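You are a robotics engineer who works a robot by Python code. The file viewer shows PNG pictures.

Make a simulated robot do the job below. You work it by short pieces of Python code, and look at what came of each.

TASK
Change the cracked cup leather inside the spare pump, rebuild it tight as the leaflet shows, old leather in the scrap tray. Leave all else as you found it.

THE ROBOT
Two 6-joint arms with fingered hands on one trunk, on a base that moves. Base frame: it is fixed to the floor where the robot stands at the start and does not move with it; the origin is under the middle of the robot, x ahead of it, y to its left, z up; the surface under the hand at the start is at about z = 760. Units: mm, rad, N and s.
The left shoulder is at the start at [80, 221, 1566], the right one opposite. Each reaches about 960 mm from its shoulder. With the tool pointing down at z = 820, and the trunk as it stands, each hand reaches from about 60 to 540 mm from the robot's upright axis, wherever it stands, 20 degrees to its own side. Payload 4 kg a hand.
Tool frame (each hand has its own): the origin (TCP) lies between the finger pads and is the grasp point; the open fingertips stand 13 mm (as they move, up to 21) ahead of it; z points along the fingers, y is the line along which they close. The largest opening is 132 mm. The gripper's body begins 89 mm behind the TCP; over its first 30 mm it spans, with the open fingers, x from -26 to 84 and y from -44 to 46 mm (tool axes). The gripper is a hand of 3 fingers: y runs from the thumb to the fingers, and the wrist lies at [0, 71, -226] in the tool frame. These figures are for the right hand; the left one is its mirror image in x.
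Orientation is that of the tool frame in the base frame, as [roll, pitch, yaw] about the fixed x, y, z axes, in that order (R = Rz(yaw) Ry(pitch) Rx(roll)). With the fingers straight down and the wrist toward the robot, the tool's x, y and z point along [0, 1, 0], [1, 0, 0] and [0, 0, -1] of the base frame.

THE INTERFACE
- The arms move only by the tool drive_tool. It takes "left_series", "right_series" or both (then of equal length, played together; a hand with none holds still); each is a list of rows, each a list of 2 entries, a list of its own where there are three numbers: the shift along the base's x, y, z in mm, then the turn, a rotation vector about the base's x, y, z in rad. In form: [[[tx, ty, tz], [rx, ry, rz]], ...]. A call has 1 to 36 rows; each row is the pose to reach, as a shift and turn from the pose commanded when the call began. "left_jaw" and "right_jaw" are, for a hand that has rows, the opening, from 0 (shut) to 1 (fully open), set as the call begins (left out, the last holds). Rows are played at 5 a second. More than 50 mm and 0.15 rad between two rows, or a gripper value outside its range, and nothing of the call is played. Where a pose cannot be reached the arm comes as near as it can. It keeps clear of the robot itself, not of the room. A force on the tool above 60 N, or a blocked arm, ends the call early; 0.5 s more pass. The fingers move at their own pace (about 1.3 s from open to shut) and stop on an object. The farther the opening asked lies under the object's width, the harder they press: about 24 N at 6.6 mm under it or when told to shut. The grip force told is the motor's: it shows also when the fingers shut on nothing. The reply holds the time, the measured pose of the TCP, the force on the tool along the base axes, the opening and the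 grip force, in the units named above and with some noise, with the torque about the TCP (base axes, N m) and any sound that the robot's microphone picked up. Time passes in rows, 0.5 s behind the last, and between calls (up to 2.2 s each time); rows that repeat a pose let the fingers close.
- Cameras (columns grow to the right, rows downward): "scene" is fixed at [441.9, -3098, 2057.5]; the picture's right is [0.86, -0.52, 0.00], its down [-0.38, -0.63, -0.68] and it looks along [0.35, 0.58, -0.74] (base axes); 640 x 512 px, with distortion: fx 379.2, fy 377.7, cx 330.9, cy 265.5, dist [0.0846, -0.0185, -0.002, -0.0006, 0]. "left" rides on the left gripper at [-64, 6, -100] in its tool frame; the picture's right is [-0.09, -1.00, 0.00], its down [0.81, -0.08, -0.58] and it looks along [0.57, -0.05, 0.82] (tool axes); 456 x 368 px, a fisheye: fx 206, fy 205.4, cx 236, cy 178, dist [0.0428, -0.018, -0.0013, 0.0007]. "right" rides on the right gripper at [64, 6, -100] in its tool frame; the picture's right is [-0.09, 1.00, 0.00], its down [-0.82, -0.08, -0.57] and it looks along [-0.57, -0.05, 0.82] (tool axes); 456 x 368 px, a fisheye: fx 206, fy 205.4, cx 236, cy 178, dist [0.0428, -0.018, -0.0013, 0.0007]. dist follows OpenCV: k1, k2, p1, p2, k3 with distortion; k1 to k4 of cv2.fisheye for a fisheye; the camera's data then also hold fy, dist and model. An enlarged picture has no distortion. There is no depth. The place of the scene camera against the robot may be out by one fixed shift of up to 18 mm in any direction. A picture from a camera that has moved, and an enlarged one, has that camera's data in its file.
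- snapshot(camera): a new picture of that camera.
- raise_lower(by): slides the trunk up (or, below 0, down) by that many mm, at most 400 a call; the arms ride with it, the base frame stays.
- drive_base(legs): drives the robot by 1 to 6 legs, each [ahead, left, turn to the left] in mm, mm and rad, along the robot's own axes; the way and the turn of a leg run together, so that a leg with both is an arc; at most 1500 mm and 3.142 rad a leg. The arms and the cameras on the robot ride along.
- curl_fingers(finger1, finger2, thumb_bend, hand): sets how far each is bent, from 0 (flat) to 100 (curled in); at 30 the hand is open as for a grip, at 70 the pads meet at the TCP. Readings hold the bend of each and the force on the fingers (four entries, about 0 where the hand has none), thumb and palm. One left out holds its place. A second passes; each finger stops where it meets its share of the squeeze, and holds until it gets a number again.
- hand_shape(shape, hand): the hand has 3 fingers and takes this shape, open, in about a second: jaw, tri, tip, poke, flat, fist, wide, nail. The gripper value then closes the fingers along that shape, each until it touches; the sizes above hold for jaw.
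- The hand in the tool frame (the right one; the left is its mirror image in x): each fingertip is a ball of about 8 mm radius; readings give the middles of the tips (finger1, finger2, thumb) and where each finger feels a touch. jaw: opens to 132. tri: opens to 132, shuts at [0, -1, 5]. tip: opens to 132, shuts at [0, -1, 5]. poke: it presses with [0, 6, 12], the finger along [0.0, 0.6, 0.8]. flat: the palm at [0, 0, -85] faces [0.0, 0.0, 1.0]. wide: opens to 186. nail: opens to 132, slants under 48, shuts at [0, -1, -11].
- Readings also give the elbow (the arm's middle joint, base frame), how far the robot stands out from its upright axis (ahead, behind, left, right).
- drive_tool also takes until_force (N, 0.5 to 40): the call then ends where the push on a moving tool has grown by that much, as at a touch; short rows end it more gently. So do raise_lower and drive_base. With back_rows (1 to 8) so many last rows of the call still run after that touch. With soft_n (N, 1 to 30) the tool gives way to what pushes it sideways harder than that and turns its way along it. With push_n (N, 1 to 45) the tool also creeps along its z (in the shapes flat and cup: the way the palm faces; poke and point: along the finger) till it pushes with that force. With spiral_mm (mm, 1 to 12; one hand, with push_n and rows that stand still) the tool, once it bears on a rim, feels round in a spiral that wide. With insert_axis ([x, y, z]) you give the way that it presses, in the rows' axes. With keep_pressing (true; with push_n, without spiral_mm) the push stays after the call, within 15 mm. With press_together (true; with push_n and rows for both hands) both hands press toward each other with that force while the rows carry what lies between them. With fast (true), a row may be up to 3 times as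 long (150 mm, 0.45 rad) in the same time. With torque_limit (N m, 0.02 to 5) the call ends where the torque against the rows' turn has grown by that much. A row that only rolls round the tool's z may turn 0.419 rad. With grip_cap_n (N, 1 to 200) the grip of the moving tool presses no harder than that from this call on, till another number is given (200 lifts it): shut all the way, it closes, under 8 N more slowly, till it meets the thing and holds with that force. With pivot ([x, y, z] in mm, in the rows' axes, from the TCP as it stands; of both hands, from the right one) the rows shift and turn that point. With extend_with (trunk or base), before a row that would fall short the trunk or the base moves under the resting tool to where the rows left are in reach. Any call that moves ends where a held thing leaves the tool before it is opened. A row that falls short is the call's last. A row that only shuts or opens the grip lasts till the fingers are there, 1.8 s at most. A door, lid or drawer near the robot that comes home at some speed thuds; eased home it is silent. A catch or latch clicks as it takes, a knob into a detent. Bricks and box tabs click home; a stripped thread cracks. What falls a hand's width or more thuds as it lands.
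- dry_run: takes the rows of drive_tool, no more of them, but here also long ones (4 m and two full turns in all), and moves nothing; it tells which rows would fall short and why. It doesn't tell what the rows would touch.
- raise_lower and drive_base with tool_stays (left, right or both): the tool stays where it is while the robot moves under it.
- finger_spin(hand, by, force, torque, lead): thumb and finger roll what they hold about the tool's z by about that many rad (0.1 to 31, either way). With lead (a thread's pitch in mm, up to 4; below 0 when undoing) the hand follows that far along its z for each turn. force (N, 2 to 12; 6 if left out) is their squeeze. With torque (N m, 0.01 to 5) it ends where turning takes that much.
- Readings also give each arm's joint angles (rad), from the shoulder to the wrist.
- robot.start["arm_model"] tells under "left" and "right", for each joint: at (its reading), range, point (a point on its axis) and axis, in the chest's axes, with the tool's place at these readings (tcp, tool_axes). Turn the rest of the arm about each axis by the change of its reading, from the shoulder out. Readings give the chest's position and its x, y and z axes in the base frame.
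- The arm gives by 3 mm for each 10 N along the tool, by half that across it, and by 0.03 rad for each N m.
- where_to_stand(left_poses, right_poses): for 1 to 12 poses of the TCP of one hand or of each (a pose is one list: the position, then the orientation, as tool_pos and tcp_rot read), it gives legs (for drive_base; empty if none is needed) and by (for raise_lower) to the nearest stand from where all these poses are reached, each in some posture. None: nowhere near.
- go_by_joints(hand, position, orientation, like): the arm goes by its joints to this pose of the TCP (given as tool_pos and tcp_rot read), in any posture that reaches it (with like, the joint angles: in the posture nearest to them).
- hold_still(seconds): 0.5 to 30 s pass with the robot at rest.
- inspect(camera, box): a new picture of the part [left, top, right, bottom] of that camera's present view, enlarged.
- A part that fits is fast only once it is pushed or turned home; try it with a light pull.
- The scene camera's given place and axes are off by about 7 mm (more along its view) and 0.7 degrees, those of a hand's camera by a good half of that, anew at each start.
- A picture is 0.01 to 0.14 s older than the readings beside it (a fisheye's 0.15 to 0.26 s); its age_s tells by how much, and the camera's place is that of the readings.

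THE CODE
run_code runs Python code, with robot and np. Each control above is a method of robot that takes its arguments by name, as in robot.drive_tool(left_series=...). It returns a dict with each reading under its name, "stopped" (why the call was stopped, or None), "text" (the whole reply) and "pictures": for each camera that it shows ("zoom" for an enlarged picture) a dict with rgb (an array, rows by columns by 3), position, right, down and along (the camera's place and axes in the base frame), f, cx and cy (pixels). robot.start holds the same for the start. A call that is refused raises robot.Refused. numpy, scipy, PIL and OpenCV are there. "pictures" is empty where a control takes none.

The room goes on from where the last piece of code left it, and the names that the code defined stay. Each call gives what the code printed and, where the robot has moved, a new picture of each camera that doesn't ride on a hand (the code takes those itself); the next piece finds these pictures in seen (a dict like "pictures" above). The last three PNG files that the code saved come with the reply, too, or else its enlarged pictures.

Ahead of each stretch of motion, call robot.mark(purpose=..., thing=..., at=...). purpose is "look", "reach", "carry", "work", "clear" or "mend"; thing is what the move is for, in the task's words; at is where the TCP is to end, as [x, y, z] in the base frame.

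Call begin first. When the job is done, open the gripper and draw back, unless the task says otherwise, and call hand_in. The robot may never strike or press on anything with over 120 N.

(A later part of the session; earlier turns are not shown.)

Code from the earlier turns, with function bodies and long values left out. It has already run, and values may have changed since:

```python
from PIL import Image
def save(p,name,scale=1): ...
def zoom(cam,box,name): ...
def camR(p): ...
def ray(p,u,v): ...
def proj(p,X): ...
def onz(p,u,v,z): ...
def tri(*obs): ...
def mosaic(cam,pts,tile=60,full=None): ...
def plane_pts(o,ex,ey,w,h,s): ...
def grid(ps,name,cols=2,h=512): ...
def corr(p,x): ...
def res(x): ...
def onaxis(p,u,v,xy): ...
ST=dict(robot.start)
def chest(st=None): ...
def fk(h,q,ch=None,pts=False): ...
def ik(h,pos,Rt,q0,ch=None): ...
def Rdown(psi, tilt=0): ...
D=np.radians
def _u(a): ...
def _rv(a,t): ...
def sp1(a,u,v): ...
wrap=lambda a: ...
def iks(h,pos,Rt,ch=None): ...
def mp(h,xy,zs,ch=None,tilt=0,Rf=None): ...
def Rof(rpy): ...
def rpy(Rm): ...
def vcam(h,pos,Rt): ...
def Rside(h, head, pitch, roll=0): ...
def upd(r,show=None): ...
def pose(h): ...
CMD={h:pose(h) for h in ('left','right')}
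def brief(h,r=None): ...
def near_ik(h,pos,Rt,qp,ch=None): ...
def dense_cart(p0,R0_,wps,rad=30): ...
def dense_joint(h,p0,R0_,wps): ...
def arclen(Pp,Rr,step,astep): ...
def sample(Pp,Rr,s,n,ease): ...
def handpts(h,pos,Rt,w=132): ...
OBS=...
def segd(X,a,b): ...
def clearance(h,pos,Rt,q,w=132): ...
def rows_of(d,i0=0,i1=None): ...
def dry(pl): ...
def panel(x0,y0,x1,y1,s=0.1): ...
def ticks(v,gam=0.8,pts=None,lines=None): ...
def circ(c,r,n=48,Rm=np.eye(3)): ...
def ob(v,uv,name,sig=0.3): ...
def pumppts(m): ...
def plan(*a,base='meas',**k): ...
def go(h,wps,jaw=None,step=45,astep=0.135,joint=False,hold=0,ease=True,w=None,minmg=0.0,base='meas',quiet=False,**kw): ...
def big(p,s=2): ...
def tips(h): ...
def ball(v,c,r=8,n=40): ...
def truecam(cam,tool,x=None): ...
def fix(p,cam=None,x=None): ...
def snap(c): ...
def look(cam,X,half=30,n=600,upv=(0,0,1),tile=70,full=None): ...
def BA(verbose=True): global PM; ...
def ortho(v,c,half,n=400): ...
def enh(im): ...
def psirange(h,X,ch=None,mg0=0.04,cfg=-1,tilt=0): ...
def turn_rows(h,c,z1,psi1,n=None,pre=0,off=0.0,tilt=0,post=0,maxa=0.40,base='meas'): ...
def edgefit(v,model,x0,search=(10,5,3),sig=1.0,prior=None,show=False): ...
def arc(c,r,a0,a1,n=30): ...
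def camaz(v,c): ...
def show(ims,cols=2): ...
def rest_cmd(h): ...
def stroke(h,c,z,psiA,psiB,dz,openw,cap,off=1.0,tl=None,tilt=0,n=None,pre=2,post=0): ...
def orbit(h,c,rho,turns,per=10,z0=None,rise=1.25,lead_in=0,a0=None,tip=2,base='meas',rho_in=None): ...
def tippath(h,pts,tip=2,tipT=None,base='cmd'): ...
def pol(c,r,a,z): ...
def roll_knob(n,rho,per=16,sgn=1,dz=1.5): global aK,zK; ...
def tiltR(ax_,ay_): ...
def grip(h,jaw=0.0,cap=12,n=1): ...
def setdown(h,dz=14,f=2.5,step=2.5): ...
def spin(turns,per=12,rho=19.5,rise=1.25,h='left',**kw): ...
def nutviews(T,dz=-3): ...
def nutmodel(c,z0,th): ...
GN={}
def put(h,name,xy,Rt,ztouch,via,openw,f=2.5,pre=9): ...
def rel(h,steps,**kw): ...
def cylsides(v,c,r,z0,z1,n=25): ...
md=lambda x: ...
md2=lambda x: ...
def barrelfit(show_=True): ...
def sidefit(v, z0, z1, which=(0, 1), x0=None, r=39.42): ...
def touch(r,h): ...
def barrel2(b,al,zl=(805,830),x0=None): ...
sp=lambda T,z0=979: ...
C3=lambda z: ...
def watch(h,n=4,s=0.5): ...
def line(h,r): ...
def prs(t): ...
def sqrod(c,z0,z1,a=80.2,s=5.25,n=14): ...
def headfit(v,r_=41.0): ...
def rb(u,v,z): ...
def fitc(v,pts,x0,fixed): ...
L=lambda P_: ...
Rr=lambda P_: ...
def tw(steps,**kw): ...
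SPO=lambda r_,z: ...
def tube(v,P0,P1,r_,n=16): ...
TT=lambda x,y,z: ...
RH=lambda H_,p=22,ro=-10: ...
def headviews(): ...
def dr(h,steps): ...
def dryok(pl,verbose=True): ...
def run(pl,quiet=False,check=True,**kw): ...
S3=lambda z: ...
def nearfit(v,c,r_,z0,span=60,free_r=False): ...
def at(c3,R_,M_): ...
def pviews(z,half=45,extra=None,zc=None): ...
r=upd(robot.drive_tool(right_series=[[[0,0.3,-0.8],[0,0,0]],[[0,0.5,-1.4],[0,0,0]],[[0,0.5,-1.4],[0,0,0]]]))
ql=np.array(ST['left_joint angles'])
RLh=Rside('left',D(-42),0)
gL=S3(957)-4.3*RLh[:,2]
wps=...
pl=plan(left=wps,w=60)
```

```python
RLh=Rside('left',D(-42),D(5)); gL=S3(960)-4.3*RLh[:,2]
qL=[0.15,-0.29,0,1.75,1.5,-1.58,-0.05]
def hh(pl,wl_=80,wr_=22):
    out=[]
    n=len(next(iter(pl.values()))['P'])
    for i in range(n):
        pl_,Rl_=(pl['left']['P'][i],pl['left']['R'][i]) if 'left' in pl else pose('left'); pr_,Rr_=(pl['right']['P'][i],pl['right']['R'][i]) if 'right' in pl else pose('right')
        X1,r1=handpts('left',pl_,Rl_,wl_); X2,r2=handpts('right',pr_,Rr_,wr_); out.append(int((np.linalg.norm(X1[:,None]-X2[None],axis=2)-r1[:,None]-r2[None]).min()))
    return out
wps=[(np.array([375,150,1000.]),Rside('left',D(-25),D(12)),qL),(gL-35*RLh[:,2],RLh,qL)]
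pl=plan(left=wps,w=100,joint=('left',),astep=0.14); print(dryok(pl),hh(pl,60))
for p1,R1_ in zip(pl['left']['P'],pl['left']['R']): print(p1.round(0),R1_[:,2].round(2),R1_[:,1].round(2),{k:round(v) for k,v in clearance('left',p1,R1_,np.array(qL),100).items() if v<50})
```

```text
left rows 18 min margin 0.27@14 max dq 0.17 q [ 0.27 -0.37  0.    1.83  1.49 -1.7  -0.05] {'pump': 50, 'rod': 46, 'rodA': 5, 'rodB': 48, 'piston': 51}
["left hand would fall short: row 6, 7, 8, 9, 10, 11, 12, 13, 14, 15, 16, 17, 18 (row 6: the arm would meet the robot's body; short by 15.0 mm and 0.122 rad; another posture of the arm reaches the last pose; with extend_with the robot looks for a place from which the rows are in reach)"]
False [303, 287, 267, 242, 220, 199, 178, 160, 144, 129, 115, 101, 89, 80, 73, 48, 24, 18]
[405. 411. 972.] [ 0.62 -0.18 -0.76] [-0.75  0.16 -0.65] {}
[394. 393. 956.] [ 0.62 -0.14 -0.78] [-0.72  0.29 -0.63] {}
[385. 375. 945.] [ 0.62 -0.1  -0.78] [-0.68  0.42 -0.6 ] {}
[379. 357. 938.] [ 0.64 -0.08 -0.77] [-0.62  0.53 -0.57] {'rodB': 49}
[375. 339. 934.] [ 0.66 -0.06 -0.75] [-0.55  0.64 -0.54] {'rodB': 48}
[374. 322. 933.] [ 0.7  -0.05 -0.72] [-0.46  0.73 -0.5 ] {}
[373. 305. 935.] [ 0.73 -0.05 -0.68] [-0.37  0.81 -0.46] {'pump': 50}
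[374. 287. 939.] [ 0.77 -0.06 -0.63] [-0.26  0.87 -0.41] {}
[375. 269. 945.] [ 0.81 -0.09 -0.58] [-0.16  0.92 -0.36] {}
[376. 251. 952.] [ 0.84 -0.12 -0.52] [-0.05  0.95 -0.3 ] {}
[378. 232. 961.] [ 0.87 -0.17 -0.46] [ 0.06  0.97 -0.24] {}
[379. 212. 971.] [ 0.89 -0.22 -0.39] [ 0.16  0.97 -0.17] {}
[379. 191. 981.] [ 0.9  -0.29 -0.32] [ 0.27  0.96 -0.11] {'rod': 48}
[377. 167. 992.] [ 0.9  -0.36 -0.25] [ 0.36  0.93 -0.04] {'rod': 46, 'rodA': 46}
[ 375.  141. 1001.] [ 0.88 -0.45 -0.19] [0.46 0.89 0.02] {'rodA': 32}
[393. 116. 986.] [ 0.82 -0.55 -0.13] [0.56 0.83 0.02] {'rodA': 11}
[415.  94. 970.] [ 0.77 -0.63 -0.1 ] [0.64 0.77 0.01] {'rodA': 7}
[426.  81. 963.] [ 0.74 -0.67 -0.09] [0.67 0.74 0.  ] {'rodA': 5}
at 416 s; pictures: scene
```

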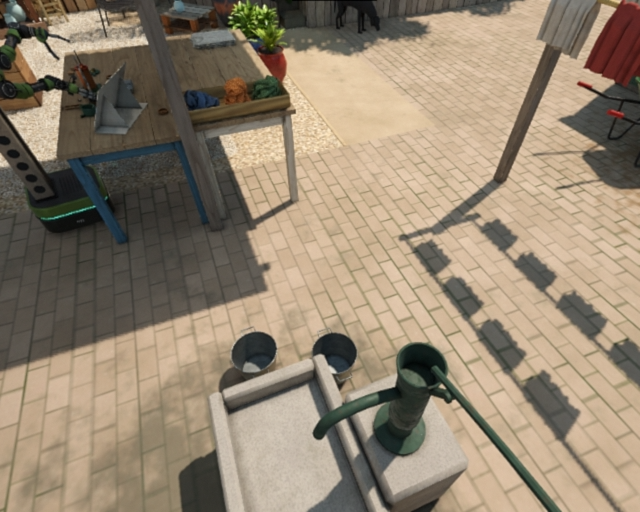

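```python
def elb(h,pl):
    q=np.array(ST[h+'_joint angles']); o=[]
    for p1,R1_ in zip(pl[h]['P'],pl[h]['R']):
        q,_=near_ik(h,p1,R1_,q); o.append(fk(h,q,pts=True)[2][2].round(0))
    return np.array(o)
print(elb('left',pl)[3:8], fk('right',np.array([0.237,-0.515,0,1.597,1.304,-1.192,-0.262]),pts=True)[2][2])
OBS['rod']=(C3(760),C3(761),1)
wps=[(np.array([480,205,1075.]),Rside('left',D(-18),D(22)),[0.3,-0.1,0,2,1.3,-1.3,0.4]),(np.array([415,100,1000.]),Rside('left',D(-36),D(8)),qL),(gL-35*RLh[:,2],RLh,qL)]
pl=plan(left=wps,w=60,joint=('left',),astep=0.14); print(dryok(pl),hh(pl,60))
for p1,R1_,e_ in zip(pl['left']['P'],pl['left']['R'],elb('left',pl)): print(p1.round(0),R1_[:,2].round(2),R1_[:,1].round(2),e_,{k:round(v) for k,v in clearance('left',p1,R1_,np.array(qL),60).items() if v<50})
```

```text
[[  16.  116. 1061.]
 [   6.  105. 1066.]
 [  -3.   96. 1071.]
 [ -12.   90. 1076.]
 [ -20.   86. 1080.]] [ -70.49 -186.22 1073.09]
left rows 19 min margin 0.27@12 max dq 0.18 q [ 0.27 -0.37  0.    1.83  1.49 -1.7  -0.05] {'rodA': 9, 'rodB': 17, 'piston': 34}
["left hand would fall short: row 16, 17, 18, 19 (row 16: the arm would meet the robot's body; short by 16.0 mm and 0.035 rad; another posture of the arm reaches the last pose; with extend_with the robot looks for a place from which the rows are in reach)"]
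False [311, 308, 304, 292, 278, 265, 251, 237, 223, 209, 196, 184, 173, 161, 129, 92, 60, 32, 18]
[417. 415. 989.] [ 0.63 -0.18 -0.76] [-0.74  0.17 -0.65] [  52.  178. 1045.] {}
[425. 403. 998.] [ 0.63 -0.16 -0.76] [-0.7   0.3  -0.65] [  50.  179. 1045.] {}
[ 433.  390. 1007.] [ 0.64 -0.13 -0.76] [-0.66  0.42 -0.63] [  48.  180. 1045.] {}
[ 440.  377. 1016.] [ 0.66 -0.11 -0.75] [-0.59  0.54 -0.6 ] [  46.  181. 1045.] {}
[ 447.  362. 1024.] [ 0.67 -0.09 -0.73] [-0.52  0.64 -0.56] [  43.  181. 1045.] {'rodB': 43}
[ 454.  346. 1031.] [ 0.7  -0.09 -0.71] [-0.43  0.74 -0.52] [  41.  182. 1045.] {'rodB': 35}
[ 460.  330. 1038.] [ 0.72 -0.09 -0.68] [-0.34  0.82 -0.46] [  38.  183. 1045.] {'rodB': 33}
[ 466.  312. 1044.] [ 0.75 -0.1  -0.65] [-0.24  0.88 -0.4 ] [  35.  184. 1046.] {'rodB': 37}
[ 471.  294. 1050.] [ 0.78 -0.11 -0.61] [-0.13  0.93 -0.34] [  32.  184. 1046.] {'rodB': 24}
[ 474.  274. 1055.] [ 0.81 -0.14 -0.57] [-0.02  0.96 -0.27] [  29.  185. 1046.] {'rodB': 17}
[ 477.  254. 1061.] [ 0.83 -0.18 -0.52] [ 0.08  0.98 -0.2 ] [  25.  186. 1047.] {'rodB': 21}
[ 479.  234. 1066.] [ 0.86 -0.22 -0.47] [ 0.18  0.98 -0.12] [  21.  186. 1047.] {'rodB': 34}
[ 480.  214. 1072.] [ 0.87 -0.26 -0.41] [ 0.27  0.96 -0.04] [  16.  187. 1048.] {}
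[ 478.  193. 1076.] [ 0.89 -0.32 -0.34] [0.35 0.93 0.04] [   9.  187. 1049.] {}
[ 462.  160. 1060.] [ 0.87 -0.42 -0.27] [0.45 0.89 0.06] [ -10.  181. 1054.] {'rodA': 38}
[ 440.  131. 1035.] [ 0.84 -0.5  -0.21] [0.52 0.85 0.04] [ -31.  176. 1060.] {'rodA': 9, 'piston': 49}
[ 418.  105. 1007.] [ 0.81 -0.57 -0.15] [0.58 0.82 0.  ] [ -47.  176. 1065.] {'rodA': 16, 'piston': 43}
[417.  87. 978.] [ 0.77 -0.63 -0.11] [ 0.64  0.77 -0.  ] [ -35.  186. 1060.] {'rodA': 20, 'piston': 42}
[426.  81. 963.] [ 0.74 -0.67 -0.09] [0.67 0.74 0.  ] [ -18.  193. 1055.] {'rodA': 17, 'piston': 34}
at 416 s; pictures: scene
```

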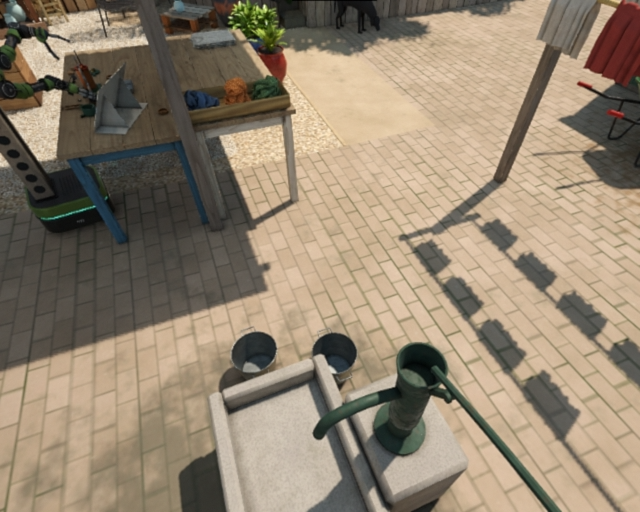

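```python
import re
def probe(h,wps,joint=True,w=60,pr=True):
    pl=plan(**{h:wps},w=w,joint=(h,) if joint else (),astep=0.14,verbose=False)
    t=robot.dry_run(**{h+'_series':rows_of(pl[h])[:36]})['text']; bad=[l for l in t.split('\n') if 'short' in l]
    if bad:
        i=int(re.search(r'row (\d+)',bad[0]).group(1))-1; q=np.array(ST[h+'_joint angles'])
        for p1,R1_ in zip(pl[h]['P'][:i+1],pl[h]['R'][:i+1]): q,_=near_ik(h,p1,R1_,q)
        if pr: print('  FAIL row',i+1,'of',len(pl[h]['P']),pl[h]['P'][i].round(0),q.round(2),fk(h,q,pts=True)[2][2].round(0),bad[0][bad[0].find('('):][:80])
    elif pr: print('  ok',len(pl[h]['P']),pl[h]['cl'],round(pl[h]['mg'],2))
    return pl,not bad
via=(np.array([480,205,1075.]),Rside('left',D(-18),D(22)),[0.3,-0.1,0,2,1.3,-1.3,0.4])
for Hh,pit,z,bk in ((-42,5,1075,0),(-42,5,1020,0),(-42,5,960,0),(-42,15,960,0),(-50,5,960,0),(-30,5,960,0)):
    R_=Rside('left',D(Hh),D(pit)); print(Hh,pit,z,end=''); probe('left',[via,(S3(1075)-4.3*R_[:,2],R_,qL),(S3(z)-(4.3+bk)*R_[:,2]+[0,0,-.1],R_,qL)])
```

```text
-42 5 1075  ok 19 {'pump': 116, 'rod': 268, 'rodA': 54, 'rodB': 25, 'knob': 177, 'head': 273, 'piston': 64, 'table': 190, 'leaflet': 273} 0.27
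-42 5 1020  ok 20 {'pump': 106, 'rod': 255, 'rodA': 31, 'rodB': 26, 'knob': 177, 'head': 224, 'piston': 25, 'table': 190, 'leaflet': 247} 0.27
-42 5 960  ok 21 {'pump': 67, 'rod': 203, 'rodA': 26, 'rodB': 25, 'knob': 177, 'head': 174, 'piston': 20, 'table': 163, 'leaflet': 218} 0.27
-42 15 960  ok 21 {'pump': 76, 'rod': 212, 'rodA': 27, 'rodB': 29, 'knob': 174, 'head': 174, 'piston': 20, 'table': 179, 'leaflet': 220} 0.27
-50 5 960  ok 22 {'pump': 47, 'rod': 190, 'rodA': 14, 'rodB': 25, 'knob': 177, 'head': 176, 'piston': 20, 'table': 163, 'leaflet': 213} 0.23
-30 5 960  ok 21 {'pump': 76, 'rod': 208, 'rodA': 34, 'rodB': 27, 'knob': 175, 'head': 172, 'piston': 21, 'table': 163, 'leaflet': 225} 0.27
at 416 s; pictures: scene
```

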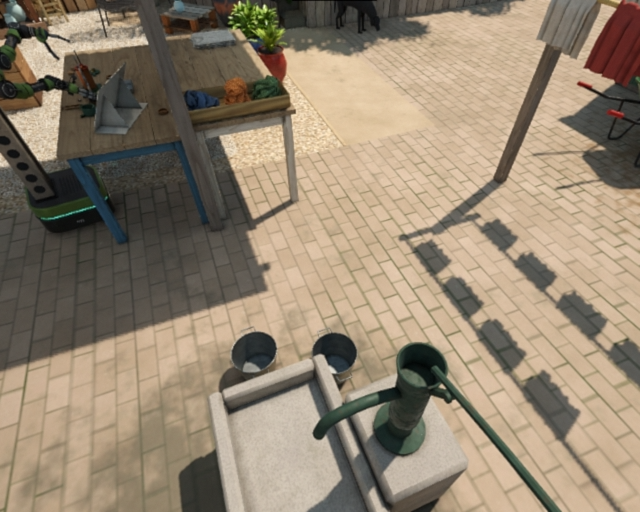

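```python
a2=look('left',S3(880),half=130,n=700); b0=look('right',S3(830),half=45,n=700)
ax_=[np.array([S3(z) for z in range(760,1000,10)])]
via2=(np.array([478,200,1080.]),Rside('left',D(-20),D(20)),[0.3,-0.1,0,2,1.3,-1.3,0.4])
pl,ok=probe('left',[via2,(S3(1050)-9*RLh[:,2],RLh,qL),(S3(960)-9*RLh[:,2],RLh,qL)]); print(hh(pl,50))
for p1 in pl['left']['P'][-8:]: print(p1.round(0))
show([ticks(a2,lines=ax_),ticks(b0,lines=ax_)],2)
```

```text
ok 20 {'pump': 67, 'rod': 205, 'rodA': 28, 'rodB': 26, 'knob': 178, 'head': 176, 'piston': 21, 'table': 163, 'leaflet': 222} 0.27
[314, 314, 313, 305, 294, 282, 269, 254, 239, 223, 208, 192, 178, 165, 148, 133, 104, 68, 34, 18]
[ 478.  216. 1076.]
[ 477.  185. 1082.]
[ 472.  144. 1083.]
[ 461.  101. 1078.]
[ 449.   63. 1059.]
[ 450.   61. 1015.]
[450.  61. 979.]
[448.  61. 961.]
at 416 s; pictures: scene, s106.png
```

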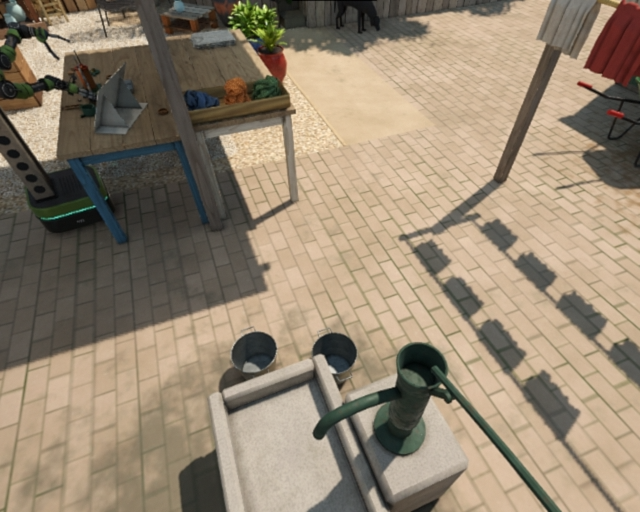

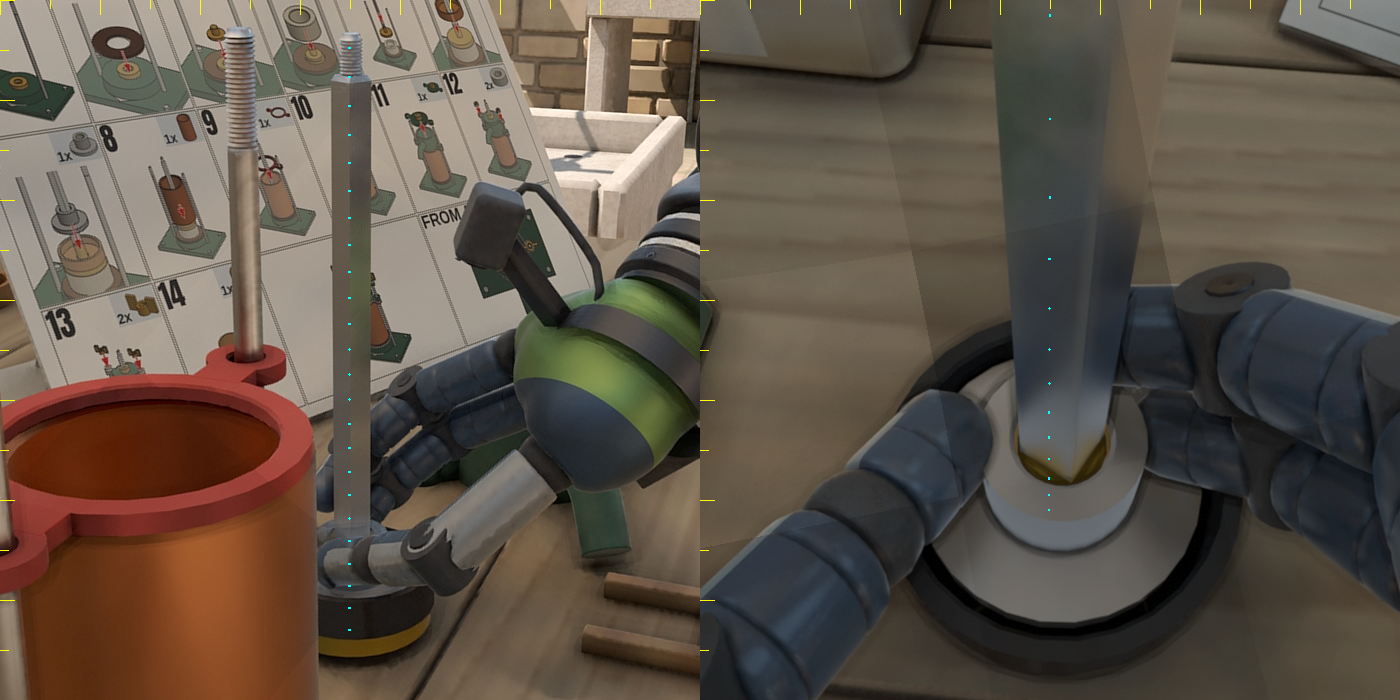

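```python
S=np.array([454.8,52.5]); OBS['piston']=(S3(760),S3(993),7)
pl,ok=probe('left',[via2,(S3(1050)-8*RLh[:,2],RLh,qL),(S3(961)-8*RLh[:,2],RLh,qL)]); assert ok
robot.mark(purpose='reach',thing='piston rod (to hold it against turning)',at=[float(x) for x in S3(960)-4.3*RLh[:,2]])
r=run(pl,check=False,left_jaw=50/132)
upd(robot.hold_still(seconds=0.5)); line('left',r); line('right',r)
def sq(z0,z1,a=48): return sqrod(S,z0,z1,a=a,s=5.15)
a=look('left',S3(960),half=42,n=700); c=look('left',S3(795),half=60,n=700); b=look('right',S3(800),half=42,n=700)
show([ticks(a,lines=sq(930,977)+[ball(a,t) for t in tips('left')]),ticks(c,gam=0.6,lines=[circ(S3(800),14.1)]),ticks(b,gam=0.6,lines=[circ(S3(800),14.1)])],3)
```

```text
ok 20 {'pump': 69, 'rod': 205, 'rodA': 30, 'rodB': 26, 'knob': 178, 'head': 175, 'piston': 21, 'table': 164, 'leaflet': 220} 0.27
left t 420.8 pos [448.6  56.6 961.8] rpy [179.7  85.1 137.6] F [-0.5, -0.7, 0.4] T [0.0, 0.02, -0.02] w 50.0 gf 0.1 ff [0.0, 0.1, 0.0, 0.1, 0.0, 0.1] | stopped: None
   ["left joints allow a turn about the tool's z of: [2.793, -1.92]", 'stops so far: 2, the hardest at 91 N']
421.3 [448.7, 56.5, 962.0] F [0.3, -0.4, 0.9] mean  T [-0.06, 0.02, 0.0] w 50.0 gf 0.1 ff [0.1, 0.0, 0.0, 0.0, 0.1, 0.0]   
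421.3 [455.1, 54.5, 802.3] F [1.5, -0.1, 0.6] mean  T [0.01, -0.03, 0.01] w 21.3 gf 8.8 ff [0.1, 6.4, 0.0, 0.0, 6.8, 0.1] [-, [-10.3, 14.1, 6.2], [-2.1, -11.9, 0.8]]  
scaled 0.9285714285714286
at 421 s; pictures: scene, s107.png
```

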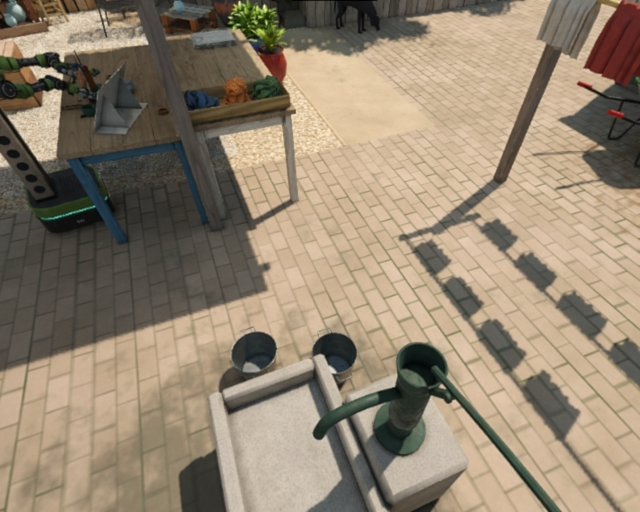

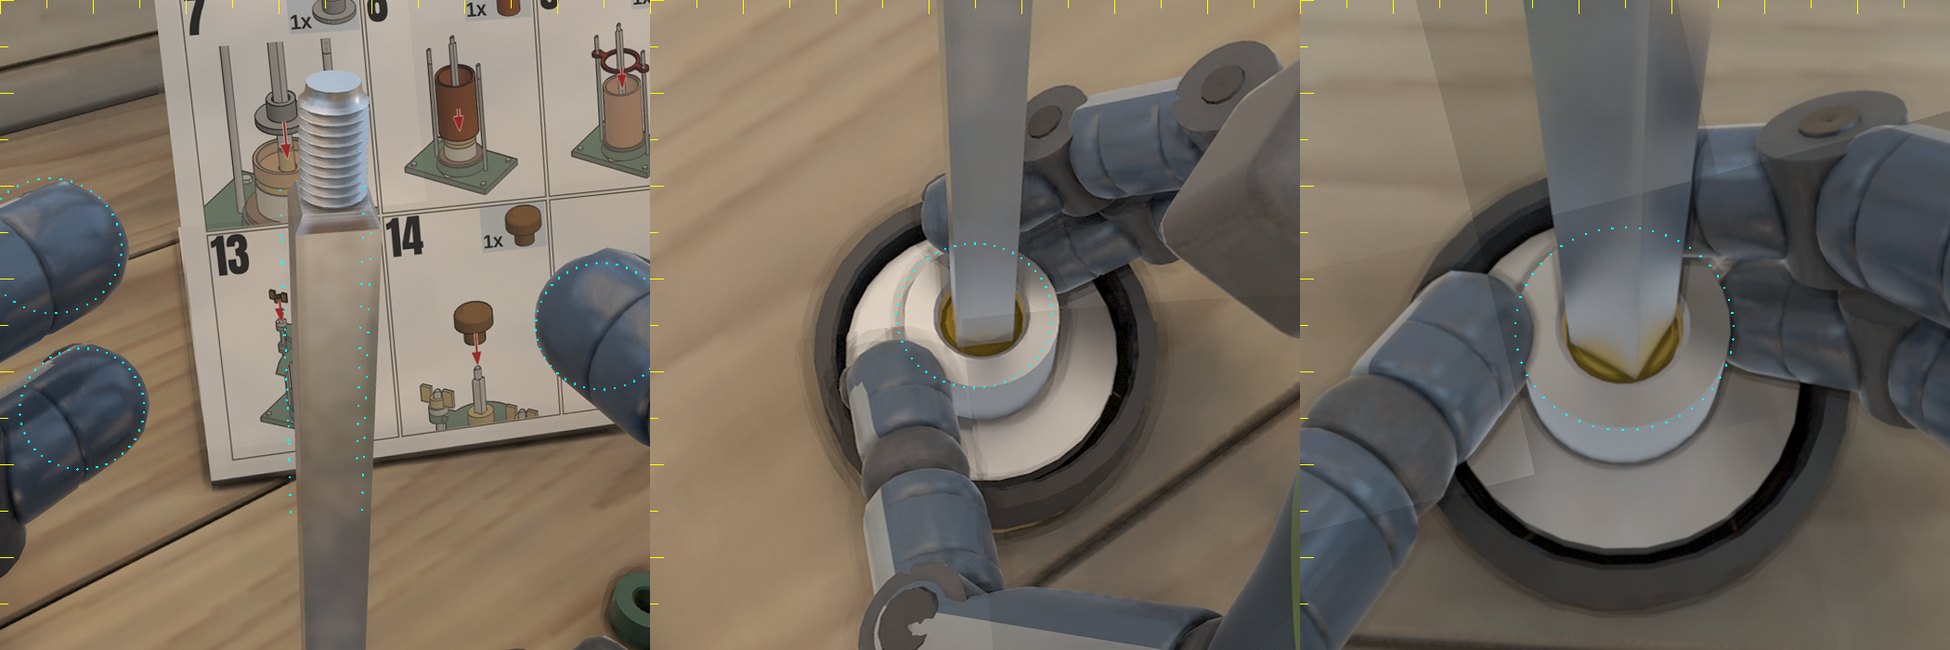

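```python
cur=pose('left')[0]; tg=S3(960)-4.3*RLh[:,2]-1.4*RLh[:,1]
r=go('left',[(tg,RLh)],step=1.5,jaw=20/132,hold=2,quiet=True); line('left',r)
r=upd(robot.drive_tool(left_series=[[[0,0,0],[0,0,0]]]*2,left_jaw=0.0,grip_cap_n=200)); line('left',r); line('right',r); print(ST['left_fingertips'])
a=look('left',S3(960),half=42,n=700); c=look('left',S3(795),half=45,n=700); b=look('right',S3(800),half=42,n=700)
show([ticks(a,lines=sq(930,977)+[ball(a,t) for t in tips('left')]),ticks(c,gam=0.6,lines=[circ(S3(800),14.1)]),ticks(b,gam=0.6,lines=[circ(S3(800),14.1)])],3)
```

```text
423.5 [451.1, 55.6, 959.5] F [-0.1, -0.4, -0.5] mean [0.32, -0.4, -0.17] T [0.02, 0.0, -0.03] w 20.4 gf 0.1 ff [0.0, 0.0, 0.1, 0.0, 0.0, 0.1]   
424.6 [451.2, 55.4, 959.5] F [0.4, -0.9, 0.2] mean [-0.03, 0.19, 0.0] T [0.03, -0.01, 0.05] w 7.2 gf 23.8 ff [9.5, 10.0, 0.0, 0.0, 20.0, 0.1] [[-11.5, 6.1, 5.3], [10.6, 5.0, 4.9], [0.1, -5.3, 3.6]]  
424.6 [454.1, 53.5, 805.3] F [-0.2, 0.3, 0.7] mean [0.51, 0.19, 0.76] T [-0.03, 0.03, 0.02] w 21.3 gf 9.2 ff [0.0, 7.2, 0.0, 0.0, 7.2, 0.0] [-, [-10.8, 13.7, 5.7], [-3.3, -12.2, 2.3]]  
[[-11.8, 11.0, 5.3], [11.5, 10.6, 5.1], [-0.8, -10.3, 2.9]]
scaled 0.9285714285714286
at 425 s; pictures: scene, s108.png
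```

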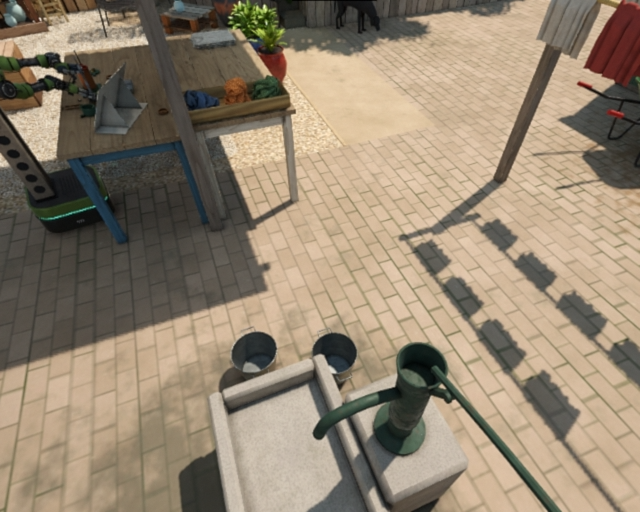

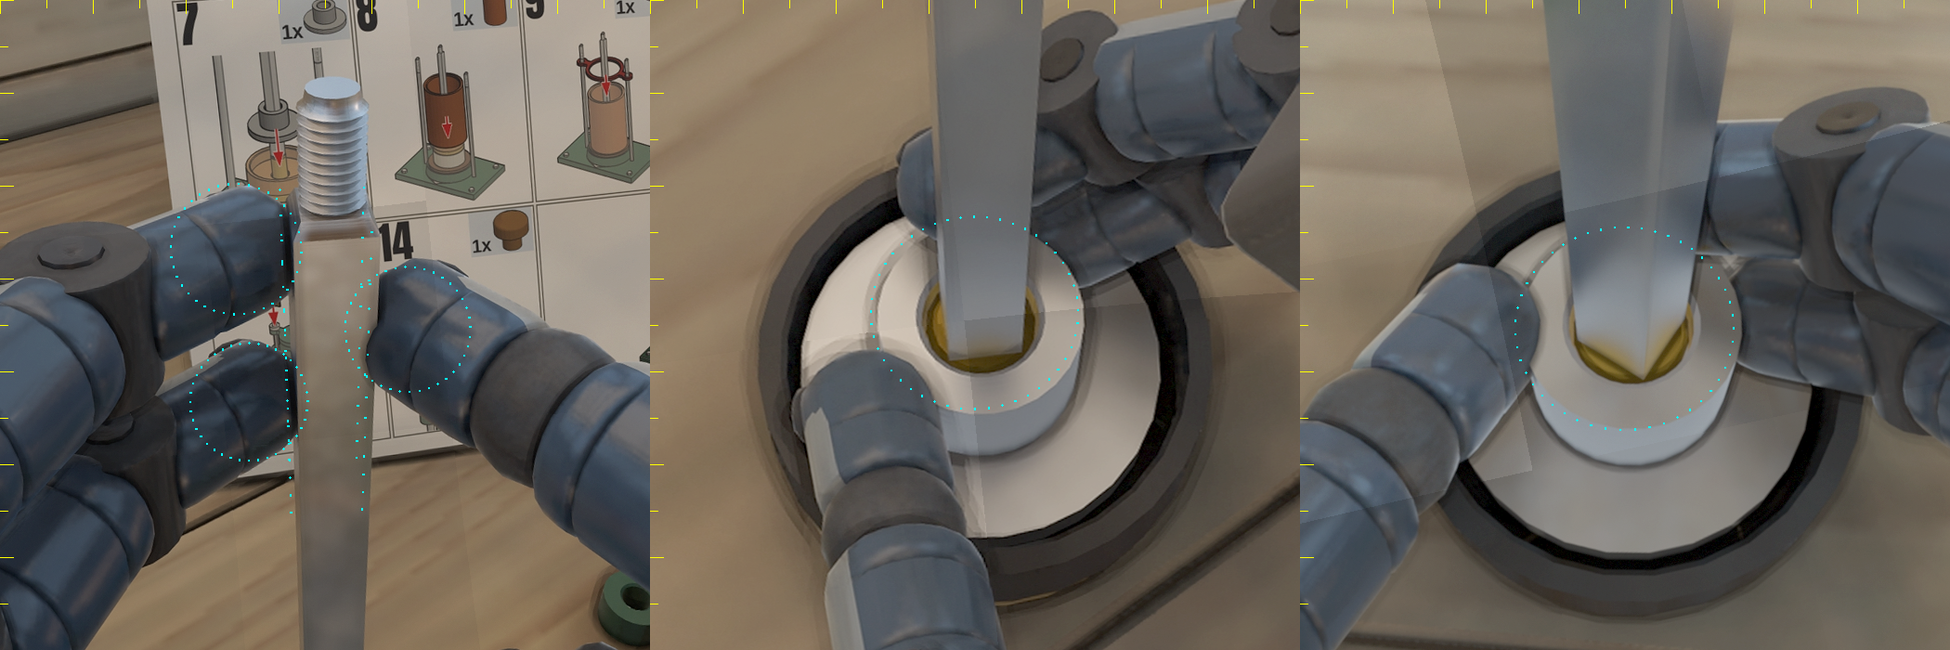

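```python
robot.mark(purpose='work',thing='follower (unscrew it)',at=[float(x) for x in pose('right')[0]])
def pinchmid(h='right'):
    t=tips(h); return (t[1]+t[2])/2
def yaw(steps,h='right',c=None,**kw):
    c=pinchmid(h) if c is None else c
    r=upd(robot.drive_tool(**{h+'_series':[[[0,0,float(z_)],[0,0,float(D(a_))]] for z_,a_ in steps]},pivot=[float(x) for x in c-pose(h)[0]],**kw)); line('right',r); line('left',r); CMD[h]=pose(h); return r
b0=b;c0=c
r=yaw([(0,4),(0,8),(0,8)],grip_cap_n=13)
r=yaw([(0,6),(0.1,12),(0.1,18),(0.1,18)])
c=look('left',S3(795),half=45,n=700); b=look('right',S3(800),half=42,n=700)
show([ticks(c0,gam=0.6),ticks(c,gam=0.6),ticks(b,gam=0.6)],3)
```

```text
425.8 [454.1, 53.4, 805.2] F [1.6, -0.2, 3.6] mean  T [0.01, -0.01, -0.01] w 19.5 gf 8.9 ff [0.1, 6.9, 0.0, 0.0, 8.9, 0.1] [-, [-10.5, 14.4, 3.5], [-3.6, -12.8, 2.7]]  
425.8 [451.0, 55.4, 959.5] F [-0.5, -0.2, 0.0] mean  T [-0.01, -0.01, 0.03] w 7.5 gf 24.1 ff [11.2, 11.1, 0.1, 0.1, 23.1, 0.0] [[-11.2, 6.1, 4.2], [10.7, 5.4, 4.9], [-0.2, -4.2, 2.4]]  
427.3 [454.6, 54.0, 804.2] F [-0.4, -0.9, -0.6] mean  T [-0.06, -0.03, -0.04] w 21.1 gf 4.9 ff [0.0, 3.8, 0.0, 0.0, 3.3, 0.1] [-, [-9.8, 12.4, 5.2], [-2.4, -11.9, 3.6]]  
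427.3 [451.1, 55.2, 959.6] F [0.1, -0.7, 0.1] mean  T [-0.02, -0.01, 0.03] w 7.5 gf 23.5 ff [11.2, 11.5, 0.0, 0.0, 22.9, 0.0] [[-12.2, 6.4, 5.1], [11.1, 5.7, 5.3], [0.4, -4.4, 3.0]]  
scaled 0.9285714285714286
at 427 s; pictures: scene, s109.png
```

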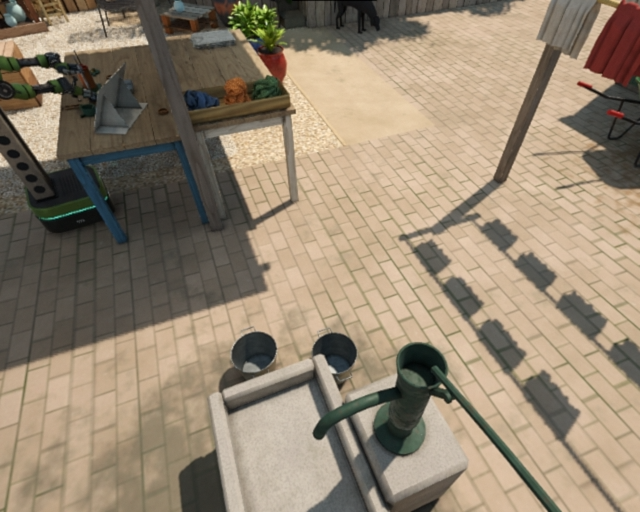

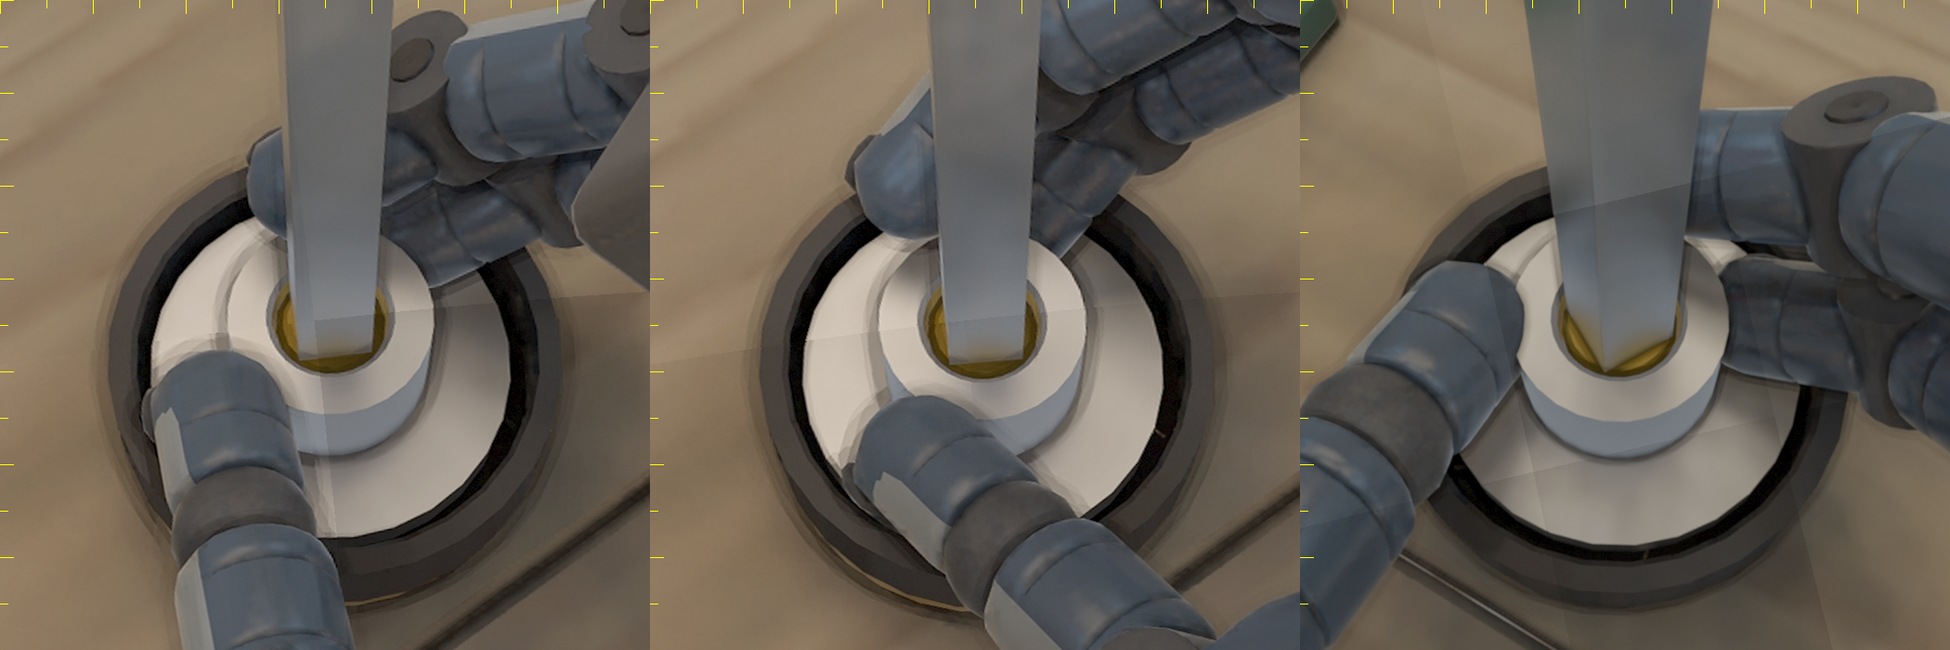

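```python
print(ST['right_bend'],ST['right_fingertips'])
r=upd(robot.drive_tool(right_series=[[[0,0,0],[0,0,0]]],right_jaw=14.5/132,grip_cap_n=12)); line('right',r); print(ST['right_fingertips'])
r=upd(robot.drive_tool(right_series=[[[0,0,z_],[0,0,0]] for z_ in (1,2,3,4,5,6,6)],until_force=7)); line('right',r); line('left',r)
c=look('left',S3(795),half=45,n=700); b=look('right',S3(800),half=42,n=700)
show([ticks(c,gam=0.6),ticks(b,gam=0.6)],2)
```

```text
[65.0, 64.0, 64.0] [[12.1, 15.5, 4.2], [-12.0, 17.6, 4.9], [0.5, -19.7, 4.7]]
427.6 [454.8, 54.3, 804.1] F [-1.1, -0.2, -0.6] mean [-0.85, 0.04, 0.08] T [-0.08, 0.02, -0.03] w 20.8 gf 6.0 ff [0.0, 4.1, 0.1, 0.1, 4.3, 0.1] [-, [-10.1, 11.5, 5.0], [-1.4, -12.1, 3.5]]  
[[12.1, 15.5, 4.2], [-12.0, 17.6, 4.9], [0.0, -18.6, 4.0]]
429.2 [454.3, 55.1, 810.2] F [0.1, -0.2, -3.0] mean  T [0.01, 0.06, 0.0] w 19.8 gf 11.8 ff [1.0, 8.6, 0.1, 0.0, 9.6, 0.1] [[9.3, 7.3, -0.8], [-10.0, 14.4, 5.6], [-1.1, -11.0, 3.9]]  ['heard: pop']
429.2 [451.4, 55.3, 959.5] F [0.6, -1.5, 1.4] mean  T [0.03, -0.04, 0.0] w 7.5 gf 24.1 ff [10.8, 11.6, 0.0, 0.0, 22.2, 0.0] [[-11.3, 5.8, 5.9], [11.8, 6.0, 5.4], [0.5, -4.3, 3.1]]  ['heard: pop']
at 429 s; pictures: scene, s110.png
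```

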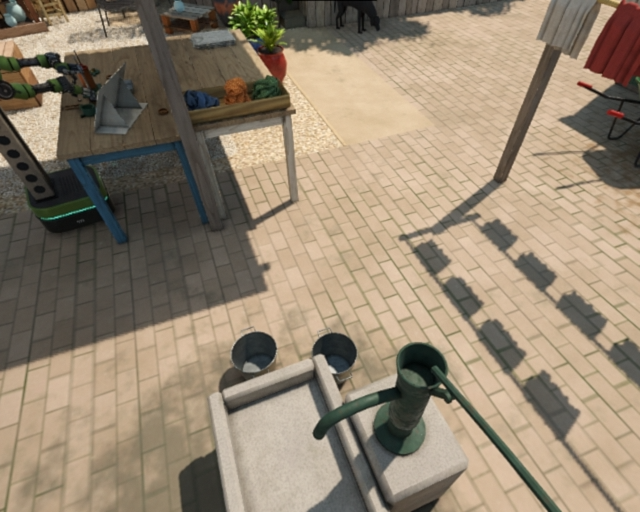

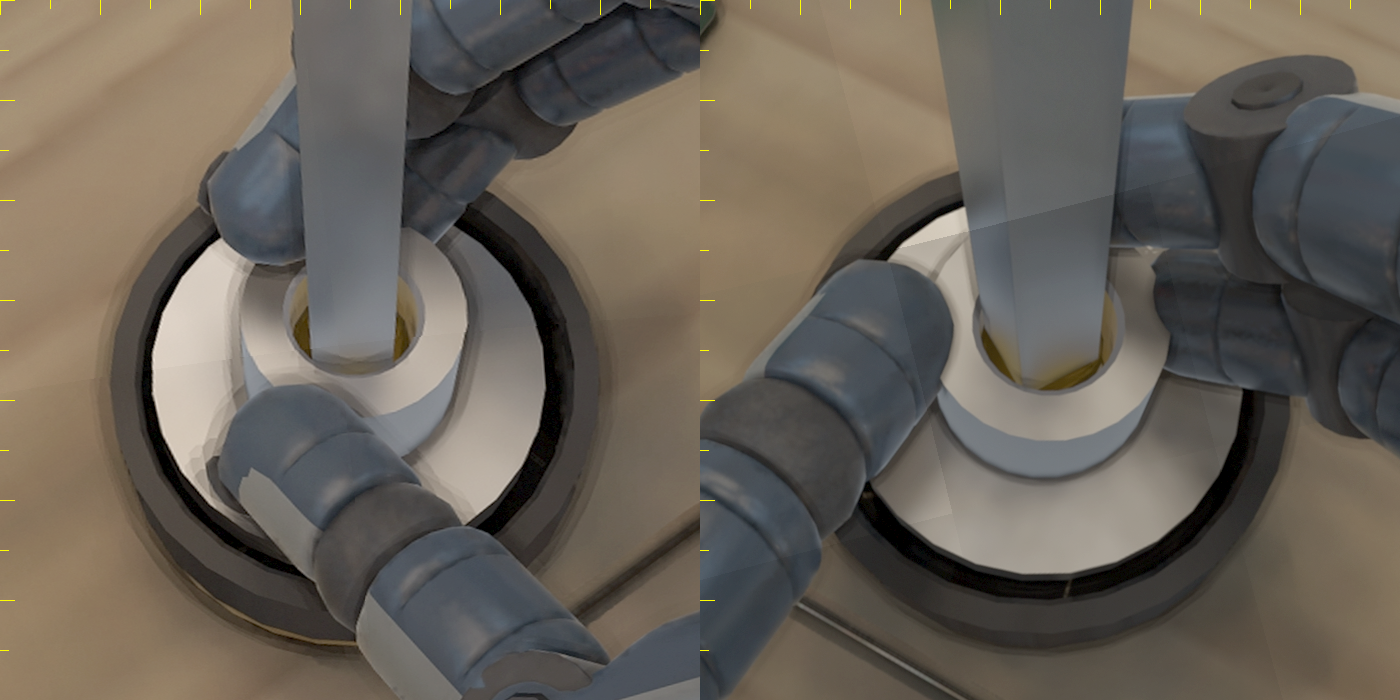

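```python
import inspect as _ins
print(pose('left'),pose('right'))
```

```text
(array([451.4,  55.3, 959.5]), array([[-0.06,  0.67,  0.74],
       [ 0.06,  0.74, -0.67],
       [-1.  ,  0.  , -0.08]])) (array([454.3,  55.1, 810.2]), array([[ 0.41,  0.57,  0.72],
       [ 0.46, -0.81,  0.38],
       [ 0.79,  0.17, -0.59]]))
at 429 s; pictures: none, as the robot has not moved
```

```python
print(OBS)
a=snap('left'); b=snap('right'); s=snap('scene')
up=lambda p:np.array(Image.fromarray(p['rgb']).resize((912,736),Image.LANCZOS))
show([up(a),up(b)],2)
Image.fromarray(s['rgb']).resize((1280,1024),Image.LANCZOS).save('sc.png')
```

```text
{'pump': ([np.float64(466.86375878616786), np.float64(233.89480509253556), 760], [np.float64(466.86375878616786), np.float64(233.89480509253556), 890], 42), 'rod': (array([466.86, 233.89, 760.  ]), array([466.86, 233.89, 761.  ]), 1), 'rodA': ([np.float64(456.93860912175046), np.float64(176.67196818660273), 760], [np.float64(456.93860912175046), np.float64(176.67196818660273), 1000], 11), 'rodB': ([np.float64(476.78890845058527), np.float64(291.1176419984684), 760], [np.float64(476.78890845058527), np.float64(291.1176419984684), 1000], 11), 'knob': ([393, 541, 760], [393, 541, 780], 22), 'head': ([397.5, -108, 770], [397.5, -108, 775], 48), 'piston': (array([454.8,  52.5, 760. ]), array([454.8,  52.5, 993. ]), 7)}
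at 429 s; pictures: s111.png, sc.png
```

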